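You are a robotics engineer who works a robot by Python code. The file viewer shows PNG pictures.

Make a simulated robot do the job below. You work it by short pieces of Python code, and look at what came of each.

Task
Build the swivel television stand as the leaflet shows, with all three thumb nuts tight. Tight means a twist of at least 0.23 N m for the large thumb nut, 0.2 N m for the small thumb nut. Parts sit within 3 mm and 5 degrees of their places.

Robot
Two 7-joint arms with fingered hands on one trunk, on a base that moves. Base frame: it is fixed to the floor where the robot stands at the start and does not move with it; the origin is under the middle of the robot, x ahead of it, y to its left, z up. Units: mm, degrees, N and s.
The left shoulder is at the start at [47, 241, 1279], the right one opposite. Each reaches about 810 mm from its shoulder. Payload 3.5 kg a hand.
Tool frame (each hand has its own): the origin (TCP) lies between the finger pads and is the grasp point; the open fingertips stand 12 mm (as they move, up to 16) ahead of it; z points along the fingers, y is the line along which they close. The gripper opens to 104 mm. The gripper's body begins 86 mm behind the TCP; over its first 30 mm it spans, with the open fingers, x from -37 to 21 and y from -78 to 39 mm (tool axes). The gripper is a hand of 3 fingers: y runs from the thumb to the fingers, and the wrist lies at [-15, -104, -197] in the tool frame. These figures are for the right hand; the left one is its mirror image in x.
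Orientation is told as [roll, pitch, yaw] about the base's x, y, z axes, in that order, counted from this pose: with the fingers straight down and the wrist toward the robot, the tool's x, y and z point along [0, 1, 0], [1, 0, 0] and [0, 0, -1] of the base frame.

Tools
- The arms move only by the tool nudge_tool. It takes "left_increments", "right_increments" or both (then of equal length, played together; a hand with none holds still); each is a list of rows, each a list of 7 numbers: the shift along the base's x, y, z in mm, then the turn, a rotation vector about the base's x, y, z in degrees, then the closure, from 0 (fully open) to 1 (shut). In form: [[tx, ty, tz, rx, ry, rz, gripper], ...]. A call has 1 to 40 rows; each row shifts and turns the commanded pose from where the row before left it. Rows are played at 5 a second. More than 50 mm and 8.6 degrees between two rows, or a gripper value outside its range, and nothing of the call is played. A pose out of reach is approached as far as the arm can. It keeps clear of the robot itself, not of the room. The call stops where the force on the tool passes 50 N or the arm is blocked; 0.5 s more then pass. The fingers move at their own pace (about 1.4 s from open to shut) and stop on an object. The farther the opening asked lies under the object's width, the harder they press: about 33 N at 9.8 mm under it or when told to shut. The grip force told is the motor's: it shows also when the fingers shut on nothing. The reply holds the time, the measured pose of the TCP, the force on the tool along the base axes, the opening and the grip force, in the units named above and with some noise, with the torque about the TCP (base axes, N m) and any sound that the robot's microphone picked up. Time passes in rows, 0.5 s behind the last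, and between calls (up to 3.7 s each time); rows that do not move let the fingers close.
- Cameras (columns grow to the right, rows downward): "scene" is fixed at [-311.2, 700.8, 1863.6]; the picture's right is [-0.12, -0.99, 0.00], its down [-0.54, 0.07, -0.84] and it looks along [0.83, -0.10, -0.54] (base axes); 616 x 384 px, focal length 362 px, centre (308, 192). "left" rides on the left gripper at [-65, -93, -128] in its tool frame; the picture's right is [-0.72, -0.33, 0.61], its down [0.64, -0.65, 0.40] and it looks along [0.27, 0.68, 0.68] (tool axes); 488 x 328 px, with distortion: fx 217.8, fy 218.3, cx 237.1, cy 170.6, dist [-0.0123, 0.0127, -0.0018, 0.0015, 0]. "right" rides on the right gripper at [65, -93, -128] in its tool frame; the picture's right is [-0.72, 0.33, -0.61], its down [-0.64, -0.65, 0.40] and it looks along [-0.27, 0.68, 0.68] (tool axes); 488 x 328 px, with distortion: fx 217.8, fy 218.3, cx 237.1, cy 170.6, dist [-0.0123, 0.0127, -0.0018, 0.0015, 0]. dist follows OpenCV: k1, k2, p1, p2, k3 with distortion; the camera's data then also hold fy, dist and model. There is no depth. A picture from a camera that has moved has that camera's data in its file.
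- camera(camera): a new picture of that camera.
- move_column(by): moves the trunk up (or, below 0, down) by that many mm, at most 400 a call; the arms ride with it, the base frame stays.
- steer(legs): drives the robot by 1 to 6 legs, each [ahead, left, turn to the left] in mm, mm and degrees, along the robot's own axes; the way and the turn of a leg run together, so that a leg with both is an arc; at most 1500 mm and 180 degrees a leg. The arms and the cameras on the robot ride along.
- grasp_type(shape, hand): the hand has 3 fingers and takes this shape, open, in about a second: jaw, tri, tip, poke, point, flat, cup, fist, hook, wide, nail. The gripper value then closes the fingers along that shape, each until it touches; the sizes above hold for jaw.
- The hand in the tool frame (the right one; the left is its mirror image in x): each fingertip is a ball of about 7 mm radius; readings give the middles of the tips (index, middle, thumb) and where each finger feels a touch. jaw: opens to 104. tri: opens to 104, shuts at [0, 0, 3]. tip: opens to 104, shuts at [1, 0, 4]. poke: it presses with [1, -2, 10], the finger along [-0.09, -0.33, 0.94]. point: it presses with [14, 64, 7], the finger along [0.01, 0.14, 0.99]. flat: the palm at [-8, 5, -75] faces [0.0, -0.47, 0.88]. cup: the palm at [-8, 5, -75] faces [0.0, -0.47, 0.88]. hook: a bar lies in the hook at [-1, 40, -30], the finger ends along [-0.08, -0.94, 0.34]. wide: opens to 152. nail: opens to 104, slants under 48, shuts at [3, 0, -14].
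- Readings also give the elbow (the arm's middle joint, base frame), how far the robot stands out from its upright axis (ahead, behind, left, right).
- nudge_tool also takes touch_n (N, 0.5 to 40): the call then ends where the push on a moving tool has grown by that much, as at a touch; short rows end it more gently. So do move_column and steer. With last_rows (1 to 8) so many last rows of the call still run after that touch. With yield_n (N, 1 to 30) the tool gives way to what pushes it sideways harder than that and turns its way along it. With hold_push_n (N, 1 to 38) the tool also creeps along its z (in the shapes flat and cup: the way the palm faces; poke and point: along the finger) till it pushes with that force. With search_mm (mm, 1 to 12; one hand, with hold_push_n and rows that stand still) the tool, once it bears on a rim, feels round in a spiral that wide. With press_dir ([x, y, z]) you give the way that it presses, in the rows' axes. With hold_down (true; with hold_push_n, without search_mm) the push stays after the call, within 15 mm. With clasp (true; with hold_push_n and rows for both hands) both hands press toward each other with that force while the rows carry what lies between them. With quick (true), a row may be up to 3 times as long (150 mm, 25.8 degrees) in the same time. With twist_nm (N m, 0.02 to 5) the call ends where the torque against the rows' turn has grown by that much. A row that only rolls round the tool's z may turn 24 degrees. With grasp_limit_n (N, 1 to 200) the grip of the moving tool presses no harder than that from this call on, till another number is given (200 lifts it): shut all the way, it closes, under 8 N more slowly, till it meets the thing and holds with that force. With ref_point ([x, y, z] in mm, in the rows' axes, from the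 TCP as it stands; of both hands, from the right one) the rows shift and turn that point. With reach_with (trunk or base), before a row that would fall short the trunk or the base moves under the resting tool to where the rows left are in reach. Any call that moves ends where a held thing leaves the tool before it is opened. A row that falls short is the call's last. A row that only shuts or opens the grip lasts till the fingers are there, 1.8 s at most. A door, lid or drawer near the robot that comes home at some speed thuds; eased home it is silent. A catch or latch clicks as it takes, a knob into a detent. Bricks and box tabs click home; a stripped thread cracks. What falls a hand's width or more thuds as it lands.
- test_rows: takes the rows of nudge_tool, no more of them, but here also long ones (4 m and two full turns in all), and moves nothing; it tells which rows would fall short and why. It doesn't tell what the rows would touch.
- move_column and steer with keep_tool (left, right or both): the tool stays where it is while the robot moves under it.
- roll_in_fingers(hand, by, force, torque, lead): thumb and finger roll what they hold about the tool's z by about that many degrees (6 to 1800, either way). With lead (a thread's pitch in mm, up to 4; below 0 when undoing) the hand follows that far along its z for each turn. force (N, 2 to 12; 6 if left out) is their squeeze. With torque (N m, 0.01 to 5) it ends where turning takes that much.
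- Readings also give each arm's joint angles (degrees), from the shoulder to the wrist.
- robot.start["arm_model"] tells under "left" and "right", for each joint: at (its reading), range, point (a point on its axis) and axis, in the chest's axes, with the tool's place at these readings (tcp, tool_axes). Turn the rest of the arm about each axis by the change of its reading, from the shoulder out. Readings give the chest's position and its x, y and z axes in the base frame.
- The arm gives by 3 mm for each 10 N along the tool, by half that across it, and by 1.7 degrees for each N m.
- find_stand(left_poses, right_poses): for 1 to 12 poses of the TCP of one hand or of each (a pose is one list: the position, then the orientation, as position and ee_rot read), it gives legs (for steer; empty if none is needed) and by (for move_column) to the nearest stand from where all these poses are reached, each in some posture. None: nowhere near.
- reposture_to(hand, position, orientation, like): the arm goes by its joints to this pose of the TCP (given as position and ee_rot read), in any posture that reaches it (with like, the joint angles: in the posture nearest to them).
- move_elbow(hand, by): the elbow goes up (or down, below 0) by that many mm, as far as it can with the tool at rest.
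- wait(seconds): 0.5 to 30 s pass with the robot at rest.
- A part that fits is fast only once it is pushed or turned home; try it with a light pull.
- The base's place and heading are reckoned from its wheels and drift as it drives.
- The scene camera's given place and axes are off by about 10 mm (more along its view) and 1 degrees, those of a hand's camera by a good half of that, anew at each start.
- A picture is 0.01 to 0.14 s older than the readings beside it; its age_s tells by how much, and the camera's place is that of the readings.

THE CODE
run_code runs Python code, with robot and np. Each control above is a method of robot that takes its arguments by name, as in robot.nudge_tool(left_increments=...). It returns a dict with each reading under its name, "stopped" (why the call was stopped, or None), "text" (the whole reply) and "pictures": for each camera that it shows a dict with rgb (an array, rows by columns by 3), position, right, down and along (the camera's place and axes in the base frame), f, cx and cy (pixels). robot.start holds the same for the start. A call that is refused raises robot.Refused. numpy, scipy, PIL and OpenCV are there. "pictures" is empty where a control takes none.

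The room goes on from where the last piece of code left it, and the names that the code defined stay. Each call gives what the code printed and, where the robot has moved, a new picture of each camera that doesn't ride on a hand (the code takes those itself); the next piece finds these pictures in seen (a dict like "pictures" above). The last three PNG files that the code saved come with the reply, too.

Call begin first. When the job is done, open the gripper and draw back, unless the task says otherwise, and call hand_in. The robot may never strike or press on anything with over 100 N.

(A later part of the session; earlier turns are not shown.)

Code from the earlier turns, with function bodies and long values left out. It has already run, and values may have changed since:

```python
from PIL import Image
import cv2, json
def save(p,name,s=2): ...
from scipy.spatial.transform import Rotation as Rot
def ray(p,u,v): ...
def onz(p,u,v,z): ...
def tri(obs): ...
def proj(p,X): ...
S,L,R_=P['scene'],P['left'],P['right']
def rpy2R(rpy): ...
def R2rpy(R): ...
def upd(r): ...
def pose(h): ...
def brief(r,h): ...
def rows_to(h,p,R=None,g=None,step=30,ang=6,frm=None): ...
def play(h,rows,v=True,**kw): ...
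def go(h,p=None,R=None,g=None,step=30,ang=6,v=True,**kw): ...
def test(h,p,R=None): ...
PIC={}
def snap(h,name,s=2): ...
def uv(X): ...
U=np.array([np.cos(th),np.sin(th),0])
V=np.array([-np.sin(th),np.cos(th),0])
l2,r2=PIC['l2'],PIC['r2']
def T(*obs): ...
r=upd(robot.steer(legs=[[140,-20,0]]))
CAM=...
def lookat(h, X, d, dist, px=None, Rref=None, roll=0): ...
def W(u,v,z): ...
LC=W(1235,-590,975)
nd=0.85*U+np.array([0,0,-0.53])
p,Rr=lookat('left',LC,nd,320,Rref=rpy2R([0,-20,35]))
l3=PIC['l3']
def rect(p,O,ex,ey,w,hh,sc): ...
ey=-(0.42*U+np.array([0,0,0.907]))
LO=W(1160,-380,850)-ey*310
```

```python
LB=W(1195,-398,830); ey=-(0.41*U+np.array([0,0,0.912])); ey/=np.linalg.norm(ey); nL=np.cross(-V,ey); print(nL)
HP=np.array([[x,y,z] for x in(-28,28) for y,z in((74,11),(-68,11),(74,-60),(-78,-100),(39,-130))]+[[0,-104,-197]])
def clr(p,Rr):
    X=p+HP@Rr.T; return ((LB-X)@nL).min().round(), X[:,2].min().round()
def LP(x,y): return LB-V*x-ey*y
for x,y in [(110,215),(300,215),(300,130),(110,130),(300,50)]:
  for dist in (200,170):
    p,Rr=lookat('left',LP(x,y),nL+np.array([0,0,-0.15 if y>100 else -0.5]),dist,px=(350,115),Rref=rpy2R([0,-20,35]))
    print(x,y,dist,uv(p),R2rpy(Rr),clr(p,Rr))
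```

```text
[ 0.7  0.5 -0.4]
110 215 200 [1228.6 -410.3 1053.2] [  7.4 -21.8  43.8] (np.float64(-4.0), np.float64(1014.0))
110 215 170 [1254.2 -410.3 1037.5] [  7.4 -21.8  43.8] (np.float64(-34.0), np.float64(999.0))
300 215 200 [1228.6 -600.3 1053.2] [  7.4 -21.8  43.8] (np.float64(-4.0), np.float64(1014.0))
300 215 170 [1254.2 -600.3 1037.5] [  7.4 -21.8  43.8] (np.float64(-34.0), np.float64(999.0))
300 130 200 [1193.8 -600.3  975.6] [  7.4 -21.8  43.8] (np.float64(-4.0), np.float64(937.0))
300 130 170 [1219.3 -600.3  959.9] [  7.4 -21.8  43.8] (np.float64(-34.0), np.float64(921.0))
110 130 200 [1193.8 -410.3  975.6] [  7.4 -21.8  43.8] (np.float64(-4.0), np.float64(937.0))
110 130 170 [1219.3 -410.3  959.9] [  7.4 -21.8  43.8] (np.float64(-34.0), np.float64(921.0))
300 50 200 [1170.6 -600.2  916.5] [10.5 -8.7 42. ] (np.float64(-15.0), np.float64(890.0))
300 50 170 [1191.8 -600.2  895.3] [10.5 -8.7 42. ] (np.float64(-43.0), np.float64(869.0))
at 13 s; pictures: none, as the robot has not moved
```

```python
outs=[]
for i,(x,y) in enumerate([(300,190),(110,200),(300,70)]):
    p,Rr=lookat('left',LP(x,y),nL+np.array([0,0,-0.15 if y>100 else -0.3]),245,px=(335,135),Rref=rpy2R([0,-20,35]))
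    print(uv(p),clr(p,Rr))
    go('left',p,Rr); q=snap('left','lf%d'%i,0)
    Image.fromarray(rect(q,LP(x-110,y+95),-V,ey,220,190,6)).save('lf%d.png'%i)
```

```text
[1189.  -613.1 1052.8] (np.float64(35.0), np.float64(1014.0))
left t 14.6 pos [1250.4, 190.5, 1049.4] rot [4.7, -18.4, 40.1] F [-0.1, 0.3, -0.1] T [0.01, -0.03, -0.01] w 103.5 gf 0.1 stop None
[1193.1 -423.1 1061.9] (np.float64(35.0), np.float64(1023.0))
left t 16.4 pos [1219.5, 338.7, 1061.8] rot [4.4, -23.0, 40.4] F [-0.6, 0.4, 0.4] T [0.0, 0.01, 0.01] w 103.5 gf 0.0 stop None
[1146.2 -613.1  952.9] (np.float64(28.0), np.float64(920.0))
left t 17.9 pos [1255.1, 245.8, 1007.9] rot [4.8, -19.8, 40.5] F [0.3, 0.0, 0.0] T [0.02, -0.01, -0.01] w 103.5 gf 0.1 stop None
at 18 s; pictures: scene, lf0.png, lf1.png, lf2.png
```

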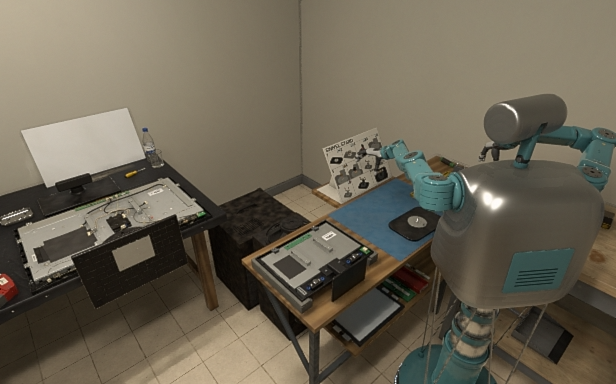

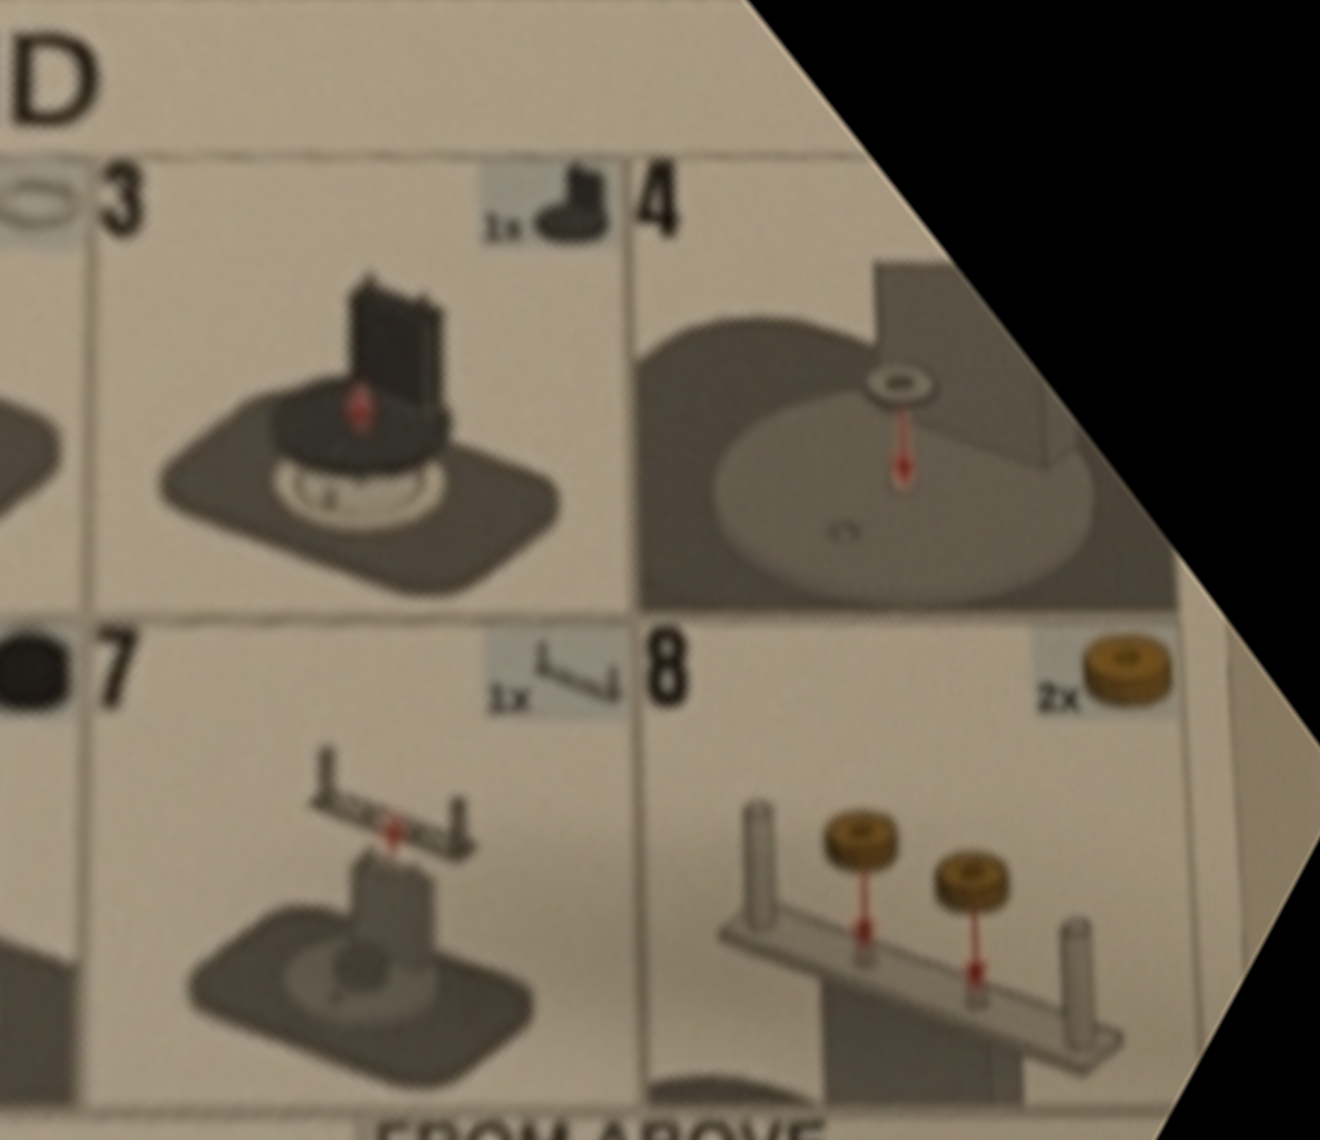

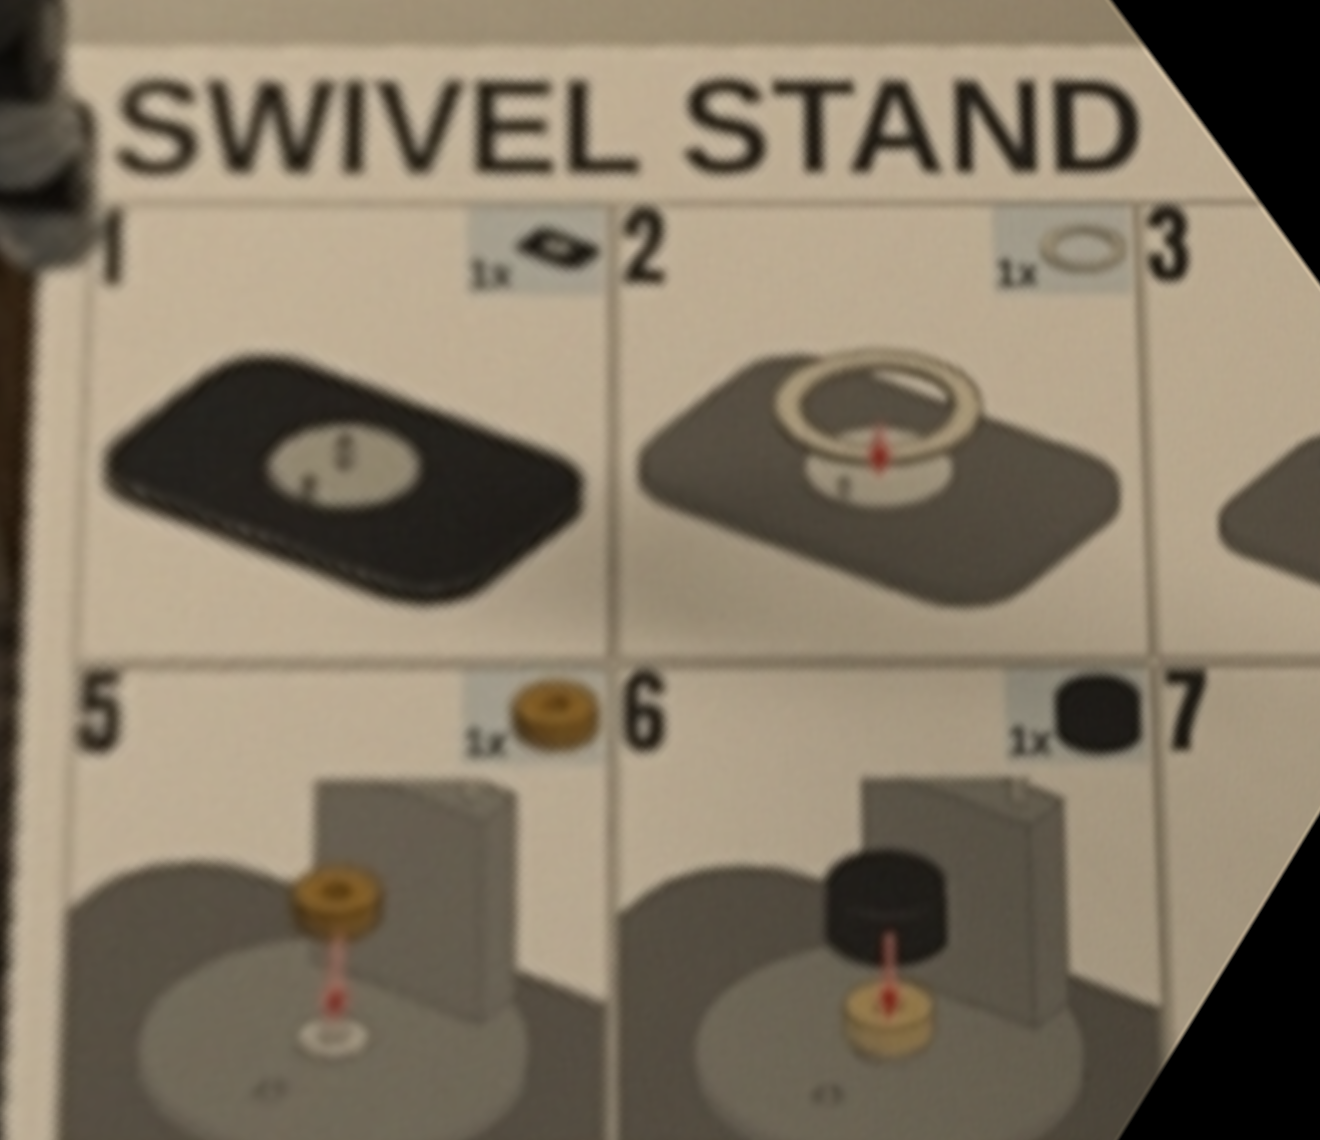

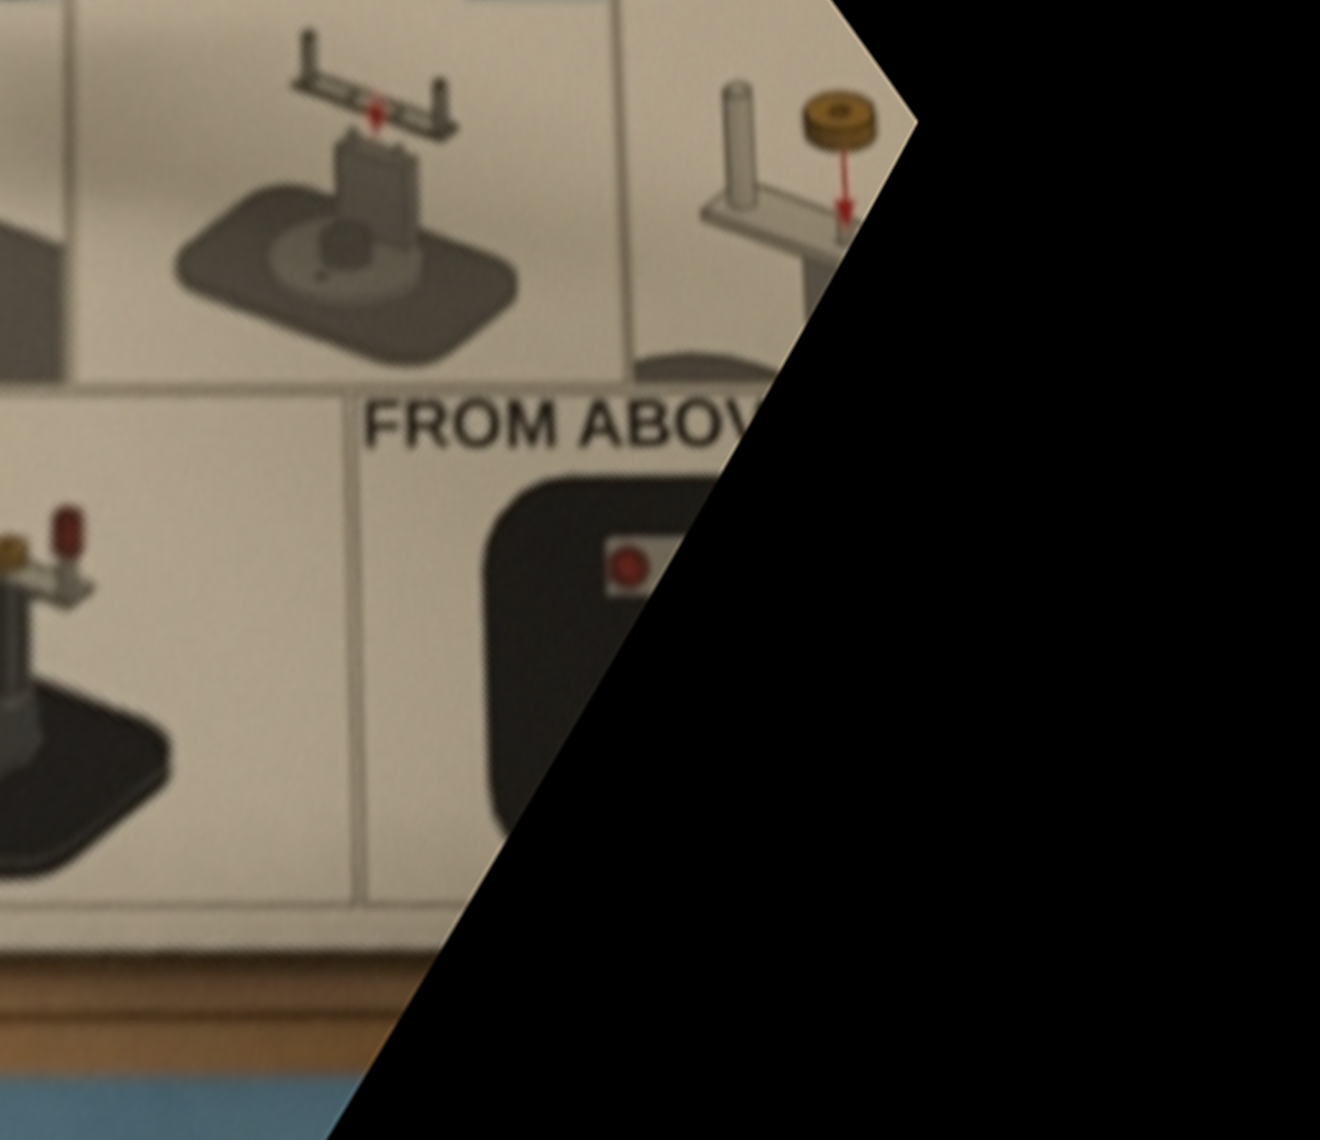

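```python
go('left',[1020,220,1150],rpy2R([0,0,10]))
print(W(440,-375,0))
r=upd(robot.steer(legs=[[0,0,32]])); print(r['stopped'],r['robot x, y, heading'])
x,y,hd=r['robot x, y, heading']; d=W(440,-375,0)[:2]-[x,y]; c,s=np.cos(np.radians(hd)),np.sin(np.radians(hd))
r=upd(robot.steer(legs=[[float(c*d[0]+s*d[1]),float(-s*d[0]+c*d[1]),0]])); print(r['text'])
snap('left','l4');snap('right','r4');
```

```text
left t 20.8 pos [1017.4, 218.1, 1149.7] rot [0.1, -0.5, 9.7] F [0.2, -0.9, -0.1] T [0.0, 0.02, -0.02] w 103.5 gf 0.1 stop None
[575.5 -54.8   0. ]
None [519.0, -20.8, 31.7]
time_s: 24.5
left_position: [872.2, 409.2, 1149.6]
left_ee_rot: [0.2, 0.1, 41.3]
left_force: [0.0, 1.0, 0.4]
left_wrist_torque: [0.0, 0.02, 0.02]
left_grip_width: 103.5
left_grip_force: 0.1
left_shape: jaw
left_fingertips: [[-5.9, 58.8, 2.0], [11.5, 58.6, 4.3], [0.2, -58.7, 1.9]]
left_joint angles: [71.0, 45.1, -46.3, 117.0, 49.5, -105.7, 58.9]
left_elbow: [566.6, 459.1, 1207.7]
right_position: [1029.5, 27.4, 1149.1]
right_ee_rot: [0.0, 0.1, 31.7]
right_force: [-0.7, 0.2, -0.5]
right_wrist_torque: [-0.01, -0.02, -0.01]
right_grip_width: 103.6
right_grip_force: 0.0
right_shape: jaw
right_fingertips: [[6.7, 58.3, 2.5], [-10.7, 59.0, 4.1], [-0.3, -58.6, 1.5]]
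right_joint angles: [102.8, 50.4, -83.9, 131.6, 65.8, -89.9, 80.3]
right_elbow: [1029.4, -303.8, 1312.6]
trunk travel left (down, up): [-374.0, 380.0]
robot x, y, heading: [574.6, -57.2, 31.8]
stands out: [573.0, 240.0, 515.0, 519.0]
chest position: [599.3, -41.2, 1279.2]
chest axes: [[0.8481, 0.5244, -0.0759], [-0.5259, 0.8505, 0.0002], [0.0646, 0.0398, 0.9971]]
at 25 s; pictures: scene, l4.png, r4.png
```

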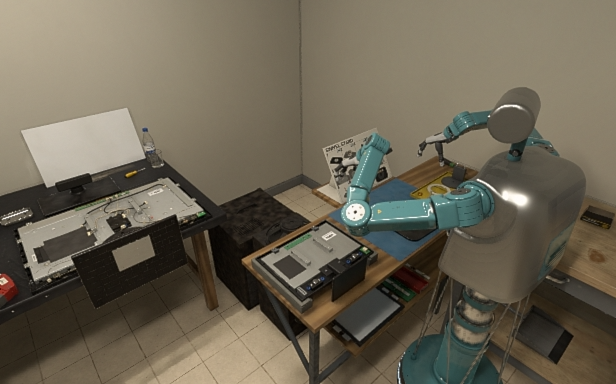

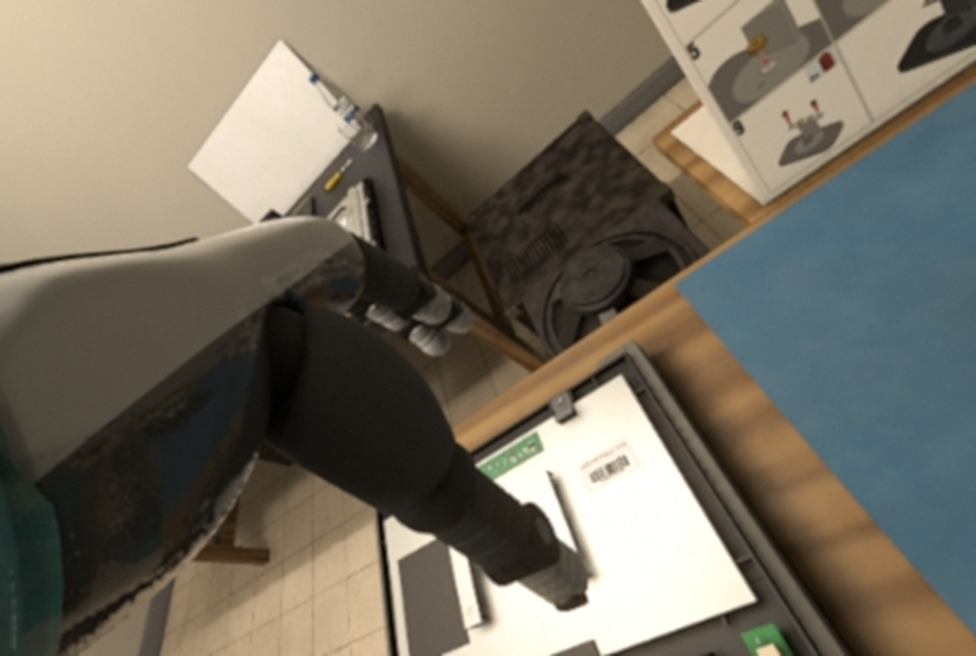

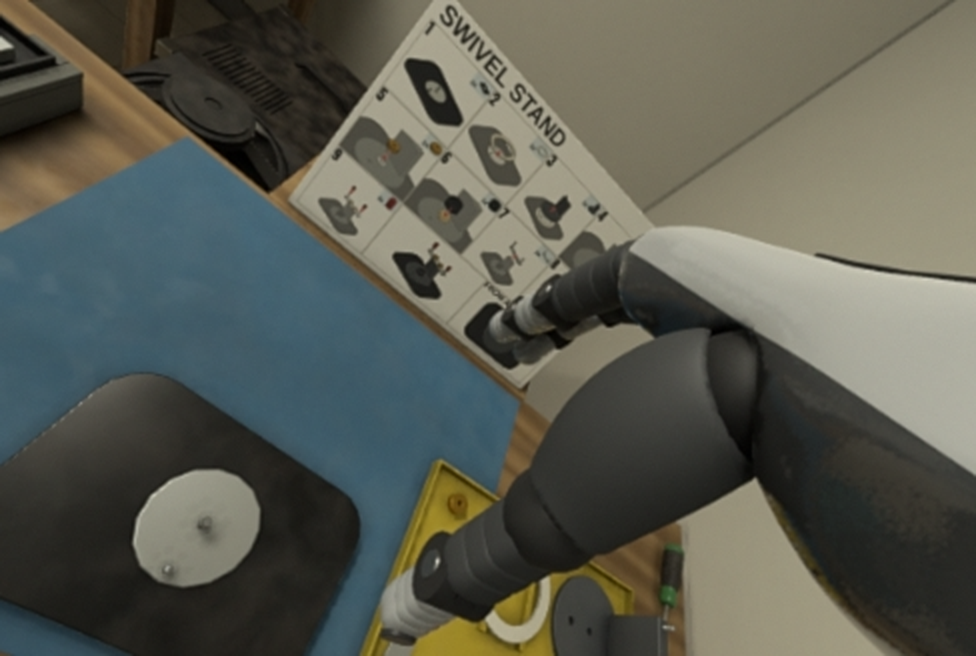

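```python
TC=W(885,-850,845)
def dirv(hd,el): 
    return np.array([np.cos(np.radians(el))*np.cos(np.radians(hd)),np.cos(np.radians(el))*np.sin(np.radians(hd)),-np.sin(np.radians(el))])
views=[]
for hd,el,dist,yaw in [(10,65,330,0),(-30,55,330,-25),(50,60,330,20),(0,85,330,0)]:
    p,Rr=lookat('right',TC,dirv(hd,el),dist,px=(135,175),Rref=rpy2R([0,0,yaw]))
    print(uv(p),R2rpy(Rr),(p+HP@Rr.T)[:,2].min()); test('right',p,Rr); views.append((p,Rr))
```

```text
[ 795.  -891.3 1008. ] [1.1 3.4 0.8] 992.0981387304706
every row is in reach
right fingertips at the last pose, as now bent (base frame): [[1219.0, -269.0, 1003.0], [1220.0, -286.0, 1002.0], [1103.0, -276.0, 1011.0]]
[ 787.6 -809.6 1004. ] [ -4.8  -6.9 -27.7] 982.6120143183081
every row is in reach
right fingertips at the last pose, as now bent (base frame): [[1163.0, -235.0, 1009.0], [1156.0, -250.0, 1010.0], [1057.0, -186.0, 996.0]]
[ 809.7 -948.1  990.2] [10.2  1.  25.6] 973.1492272735971
every row is in reach
right fingertips at the last pose, as now bent (base frame): [[1256.0, -283.0, 988.0], [1264.0, -297.0, 984.0], [1153.0, -339.0, 990.0]]
[ 849.6 -914.  1021.2] [-3.2 23.1 -0.9] 980.6392028838392
every row is in reach
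right fingertips at the last pose, as now bent (base frame): [[1271.0, -258.0, 997.0], [1272.0, -275.0, 996.0], [1164.0, -262.0, 1043.0]]
at 25 s; pictures: scene
```

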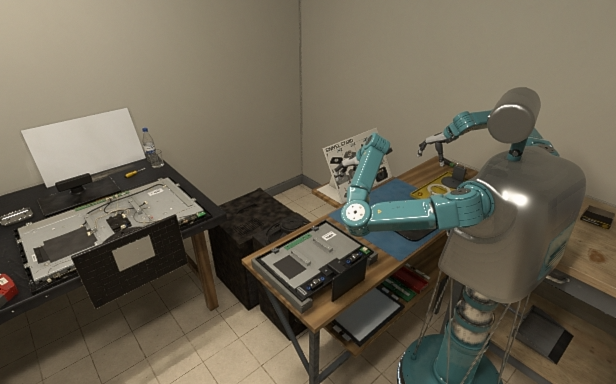

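```python
for i,(p,Rr) in enumerate(views[:3]):
    go('right',p+[0,0,20],Rr); snap('right','t%d'%i,3)
```

```text
right t 27.7 pos [1163.2, -275.7, 1028.1] rot [1.2, 3.0, 0.8] F [-0.6, -0.6, 0.5] T [0.01, -0.03, 0.0] w 103.6 gf 0.2 stop None
right t 29.5 pos [1108.2, -210.7, 1026.2] rot [-4.7, -7.0, -27.8] F [1.0, -0.6, 0.0] T [0.03, 0.01, -0.03] w 103.6 gf 0.1 stop None
right t 32.1 pos [1206.4, -312.7, 1009.3] rot [10.1, 1.4, 25.9] F [0.0, -0.9, 0.0] T [-0.04, -0.02, 0.02] w 103.6 gf 0.0 stop None
at 32 s; pictures: scene, t0.png, t1.png, t2.png
```

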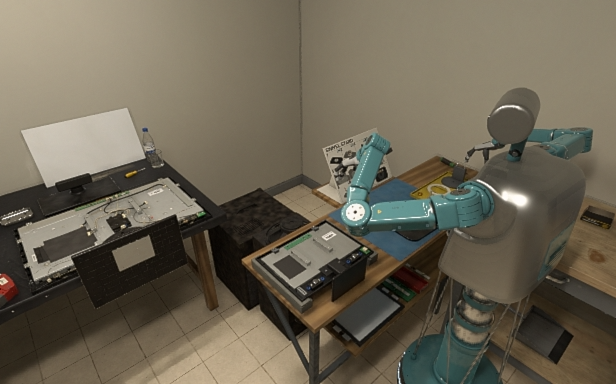

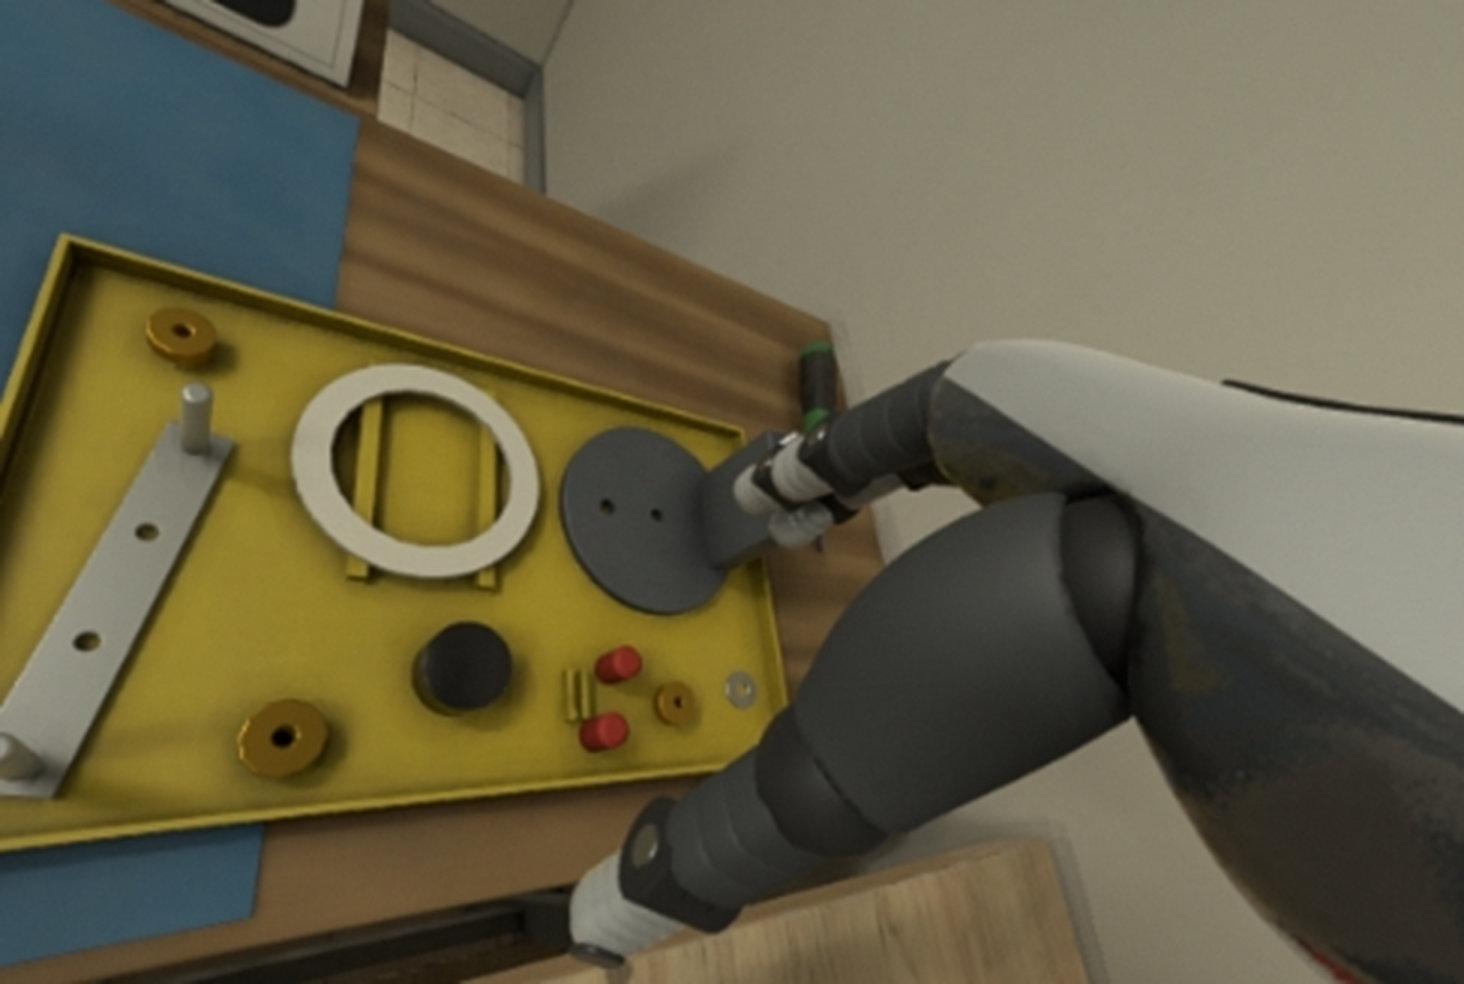

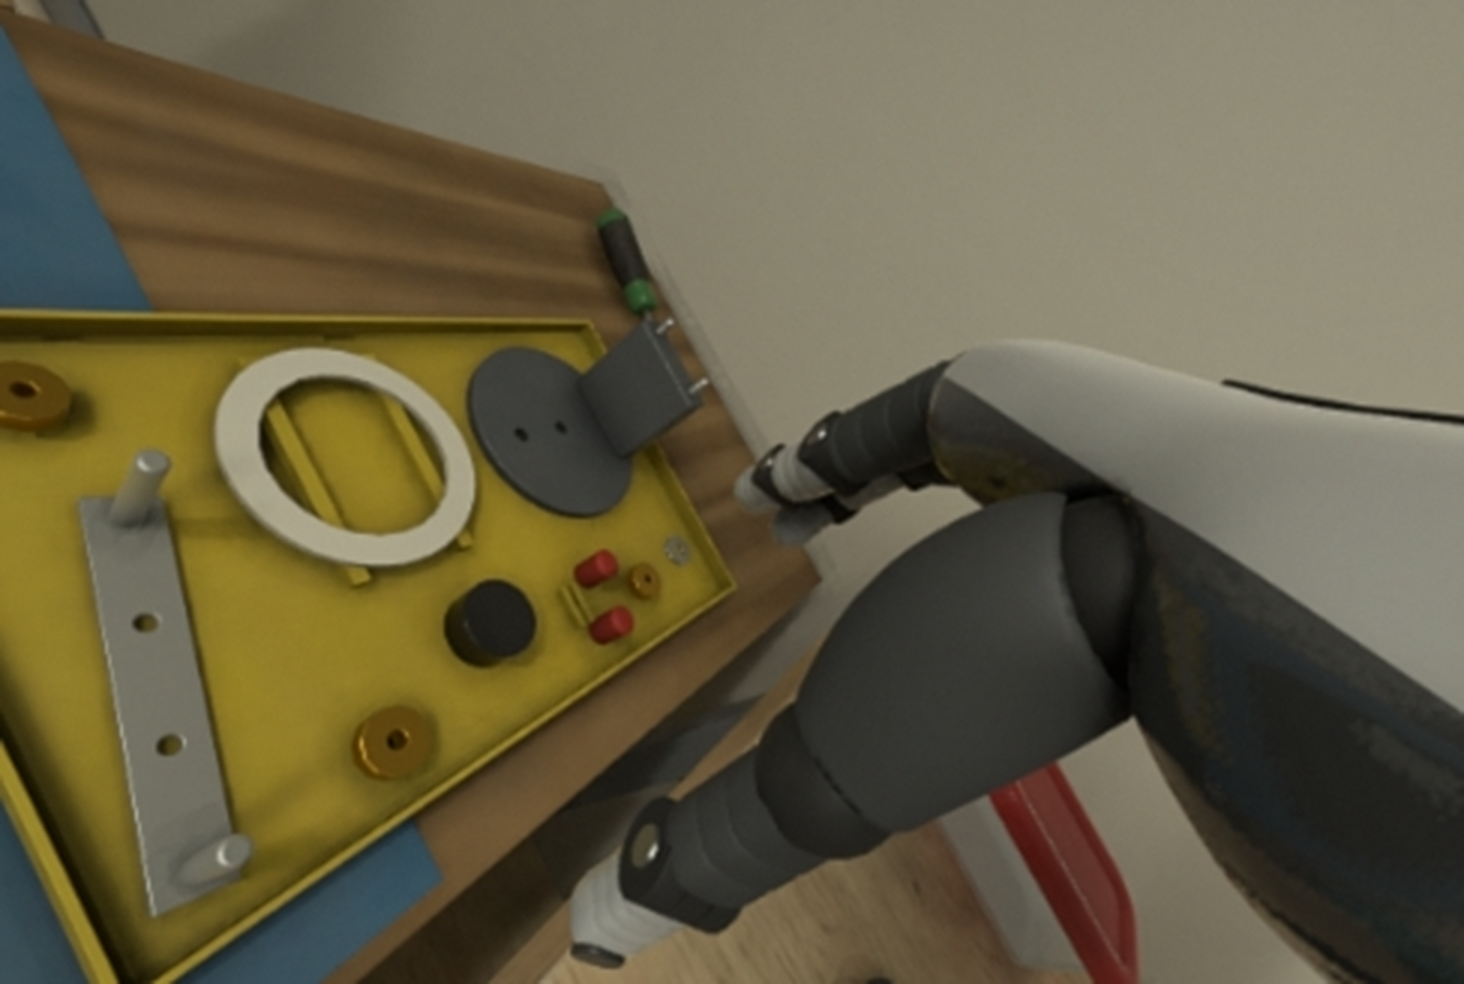

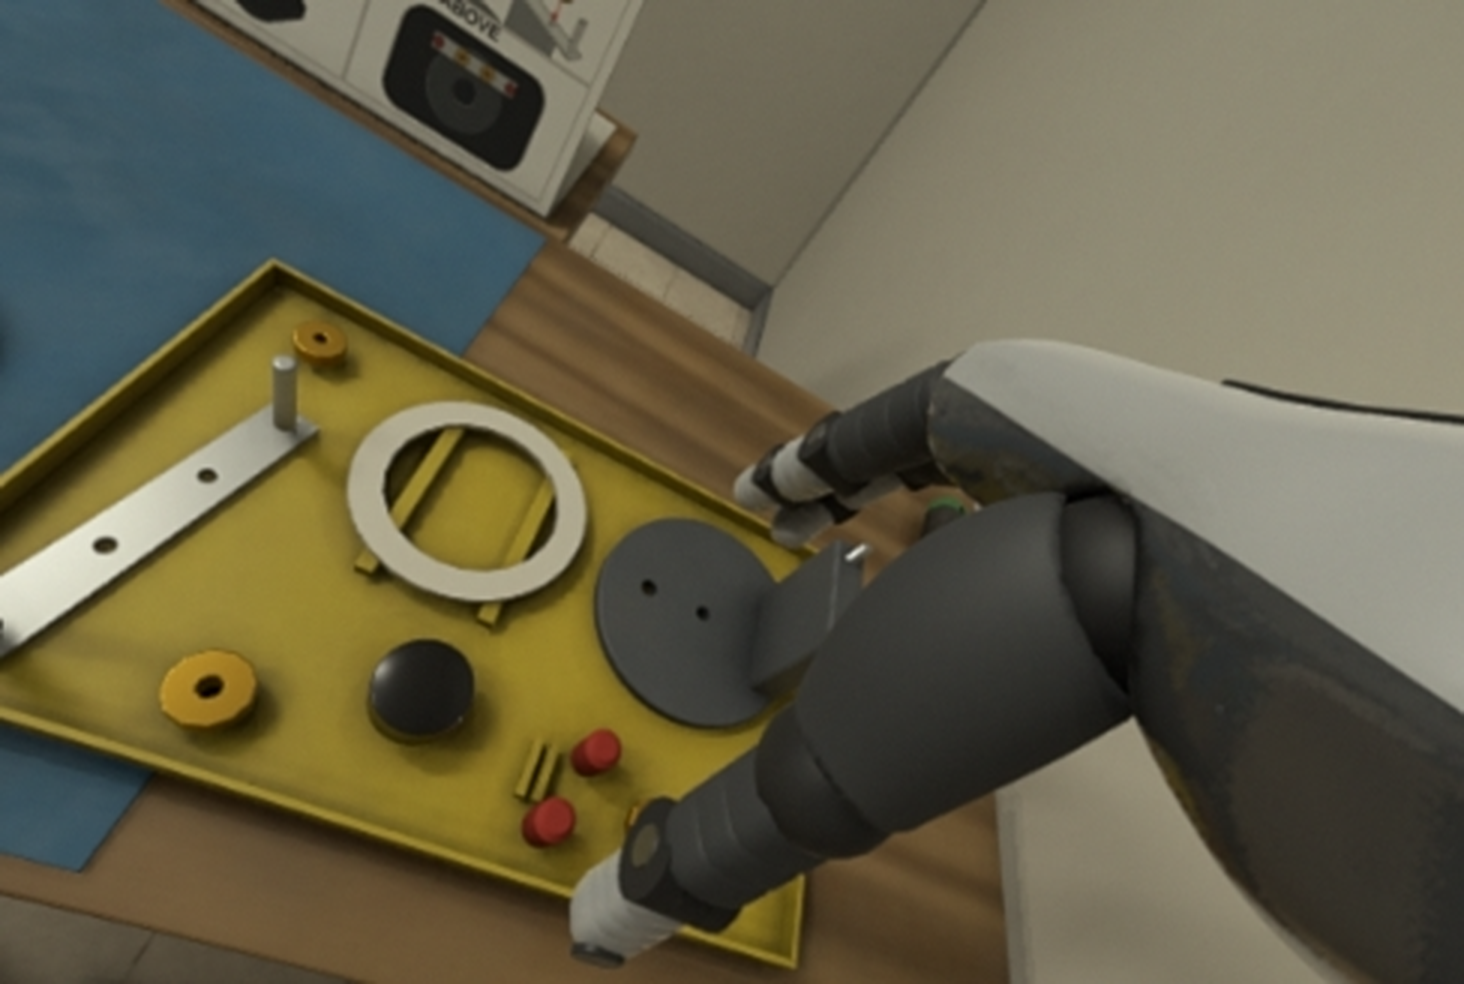

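```python
BC=W(838,-524,850)
go('right',pose('right')[0]+[0,0,40])
for i,(hd,el,dist,yaw) in enumerate([(35,60,260,25),(90,60,260,70),(20,85,260,35),(60,35,300,45)]):
    p,Rr=lookat('right',BC,dirv(hd,el),dist,px=(140,175),Rref=rpy2R([0,0,yaw]))
    print(uv(p),R2rpy(Rr),(p+HP@Rr.T)[:,2].min())
    if i==0: go('right',[p[0],p[1],1040],Rr,v=False)
    if (p+HP@Rr.T)[:,2].min()<895: p[2]+=895-(p+HP@Rr.T)[:,2].min()
    go('right',p,Rr); snap('right','b%d'%i,3)
```

```text
right t 33.0 pos [1206.6, -312.1, 1048.6] rot [10.1, 1.5, 25.8] F [0.8, 0.2, -0.4] T [0.05, -0.01, 0.0] w 103.6 gf 0.0 stop None
[ 794.4 -596.9  944.4] [ 2.5 -0.8 26.4] 931.1443341871034
right t 36.8 pos [995.3, -33.1, 943.9] rot [2.6, -0.7, 26.1] F [-0.3, 0.2, -0.7] T [0.0, 0.01, -0.01] w 103.6 gf 0.0 stop None
[ 867.7 -609.8  938.8] [ 6.8  0.1 73.8] 924.4198471090457
right t 38.9 pos [1059.6, -1.1, 939.5] rot [6.6, -0.2, 74.2] F [0.1, 0.5, -0.6] T [-0.02, -0.02, 0.03] w 103.6 gf 0.1 stop None
[ 849.7 -592.2  956.5] [-3.7 23.9 33.4] 914.769365885322
right t 40.9 pos [1035.6, 2.5, 956.2] rot [-3.8, 24.1, 32.9] F [0.2, 0.2, -0.4] T [0.01, -0.02, 0.0] w 103.6 gf 0.0 stop None
[ 765.2 -638.9  936.7] [  9.4 -25.   47.3] 893.9182052780966
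right t 43.1 pos [994.1, -85.2, 938.4] rot [9.3, -25.1, 47.7] F [0.5, 0.8, 0.2] T [0.01, -0.03, 0.02] w 103.6 gf 0.0 stop None
at 43 s; pictures: scene, b1.png, b2.png, b3.png
```

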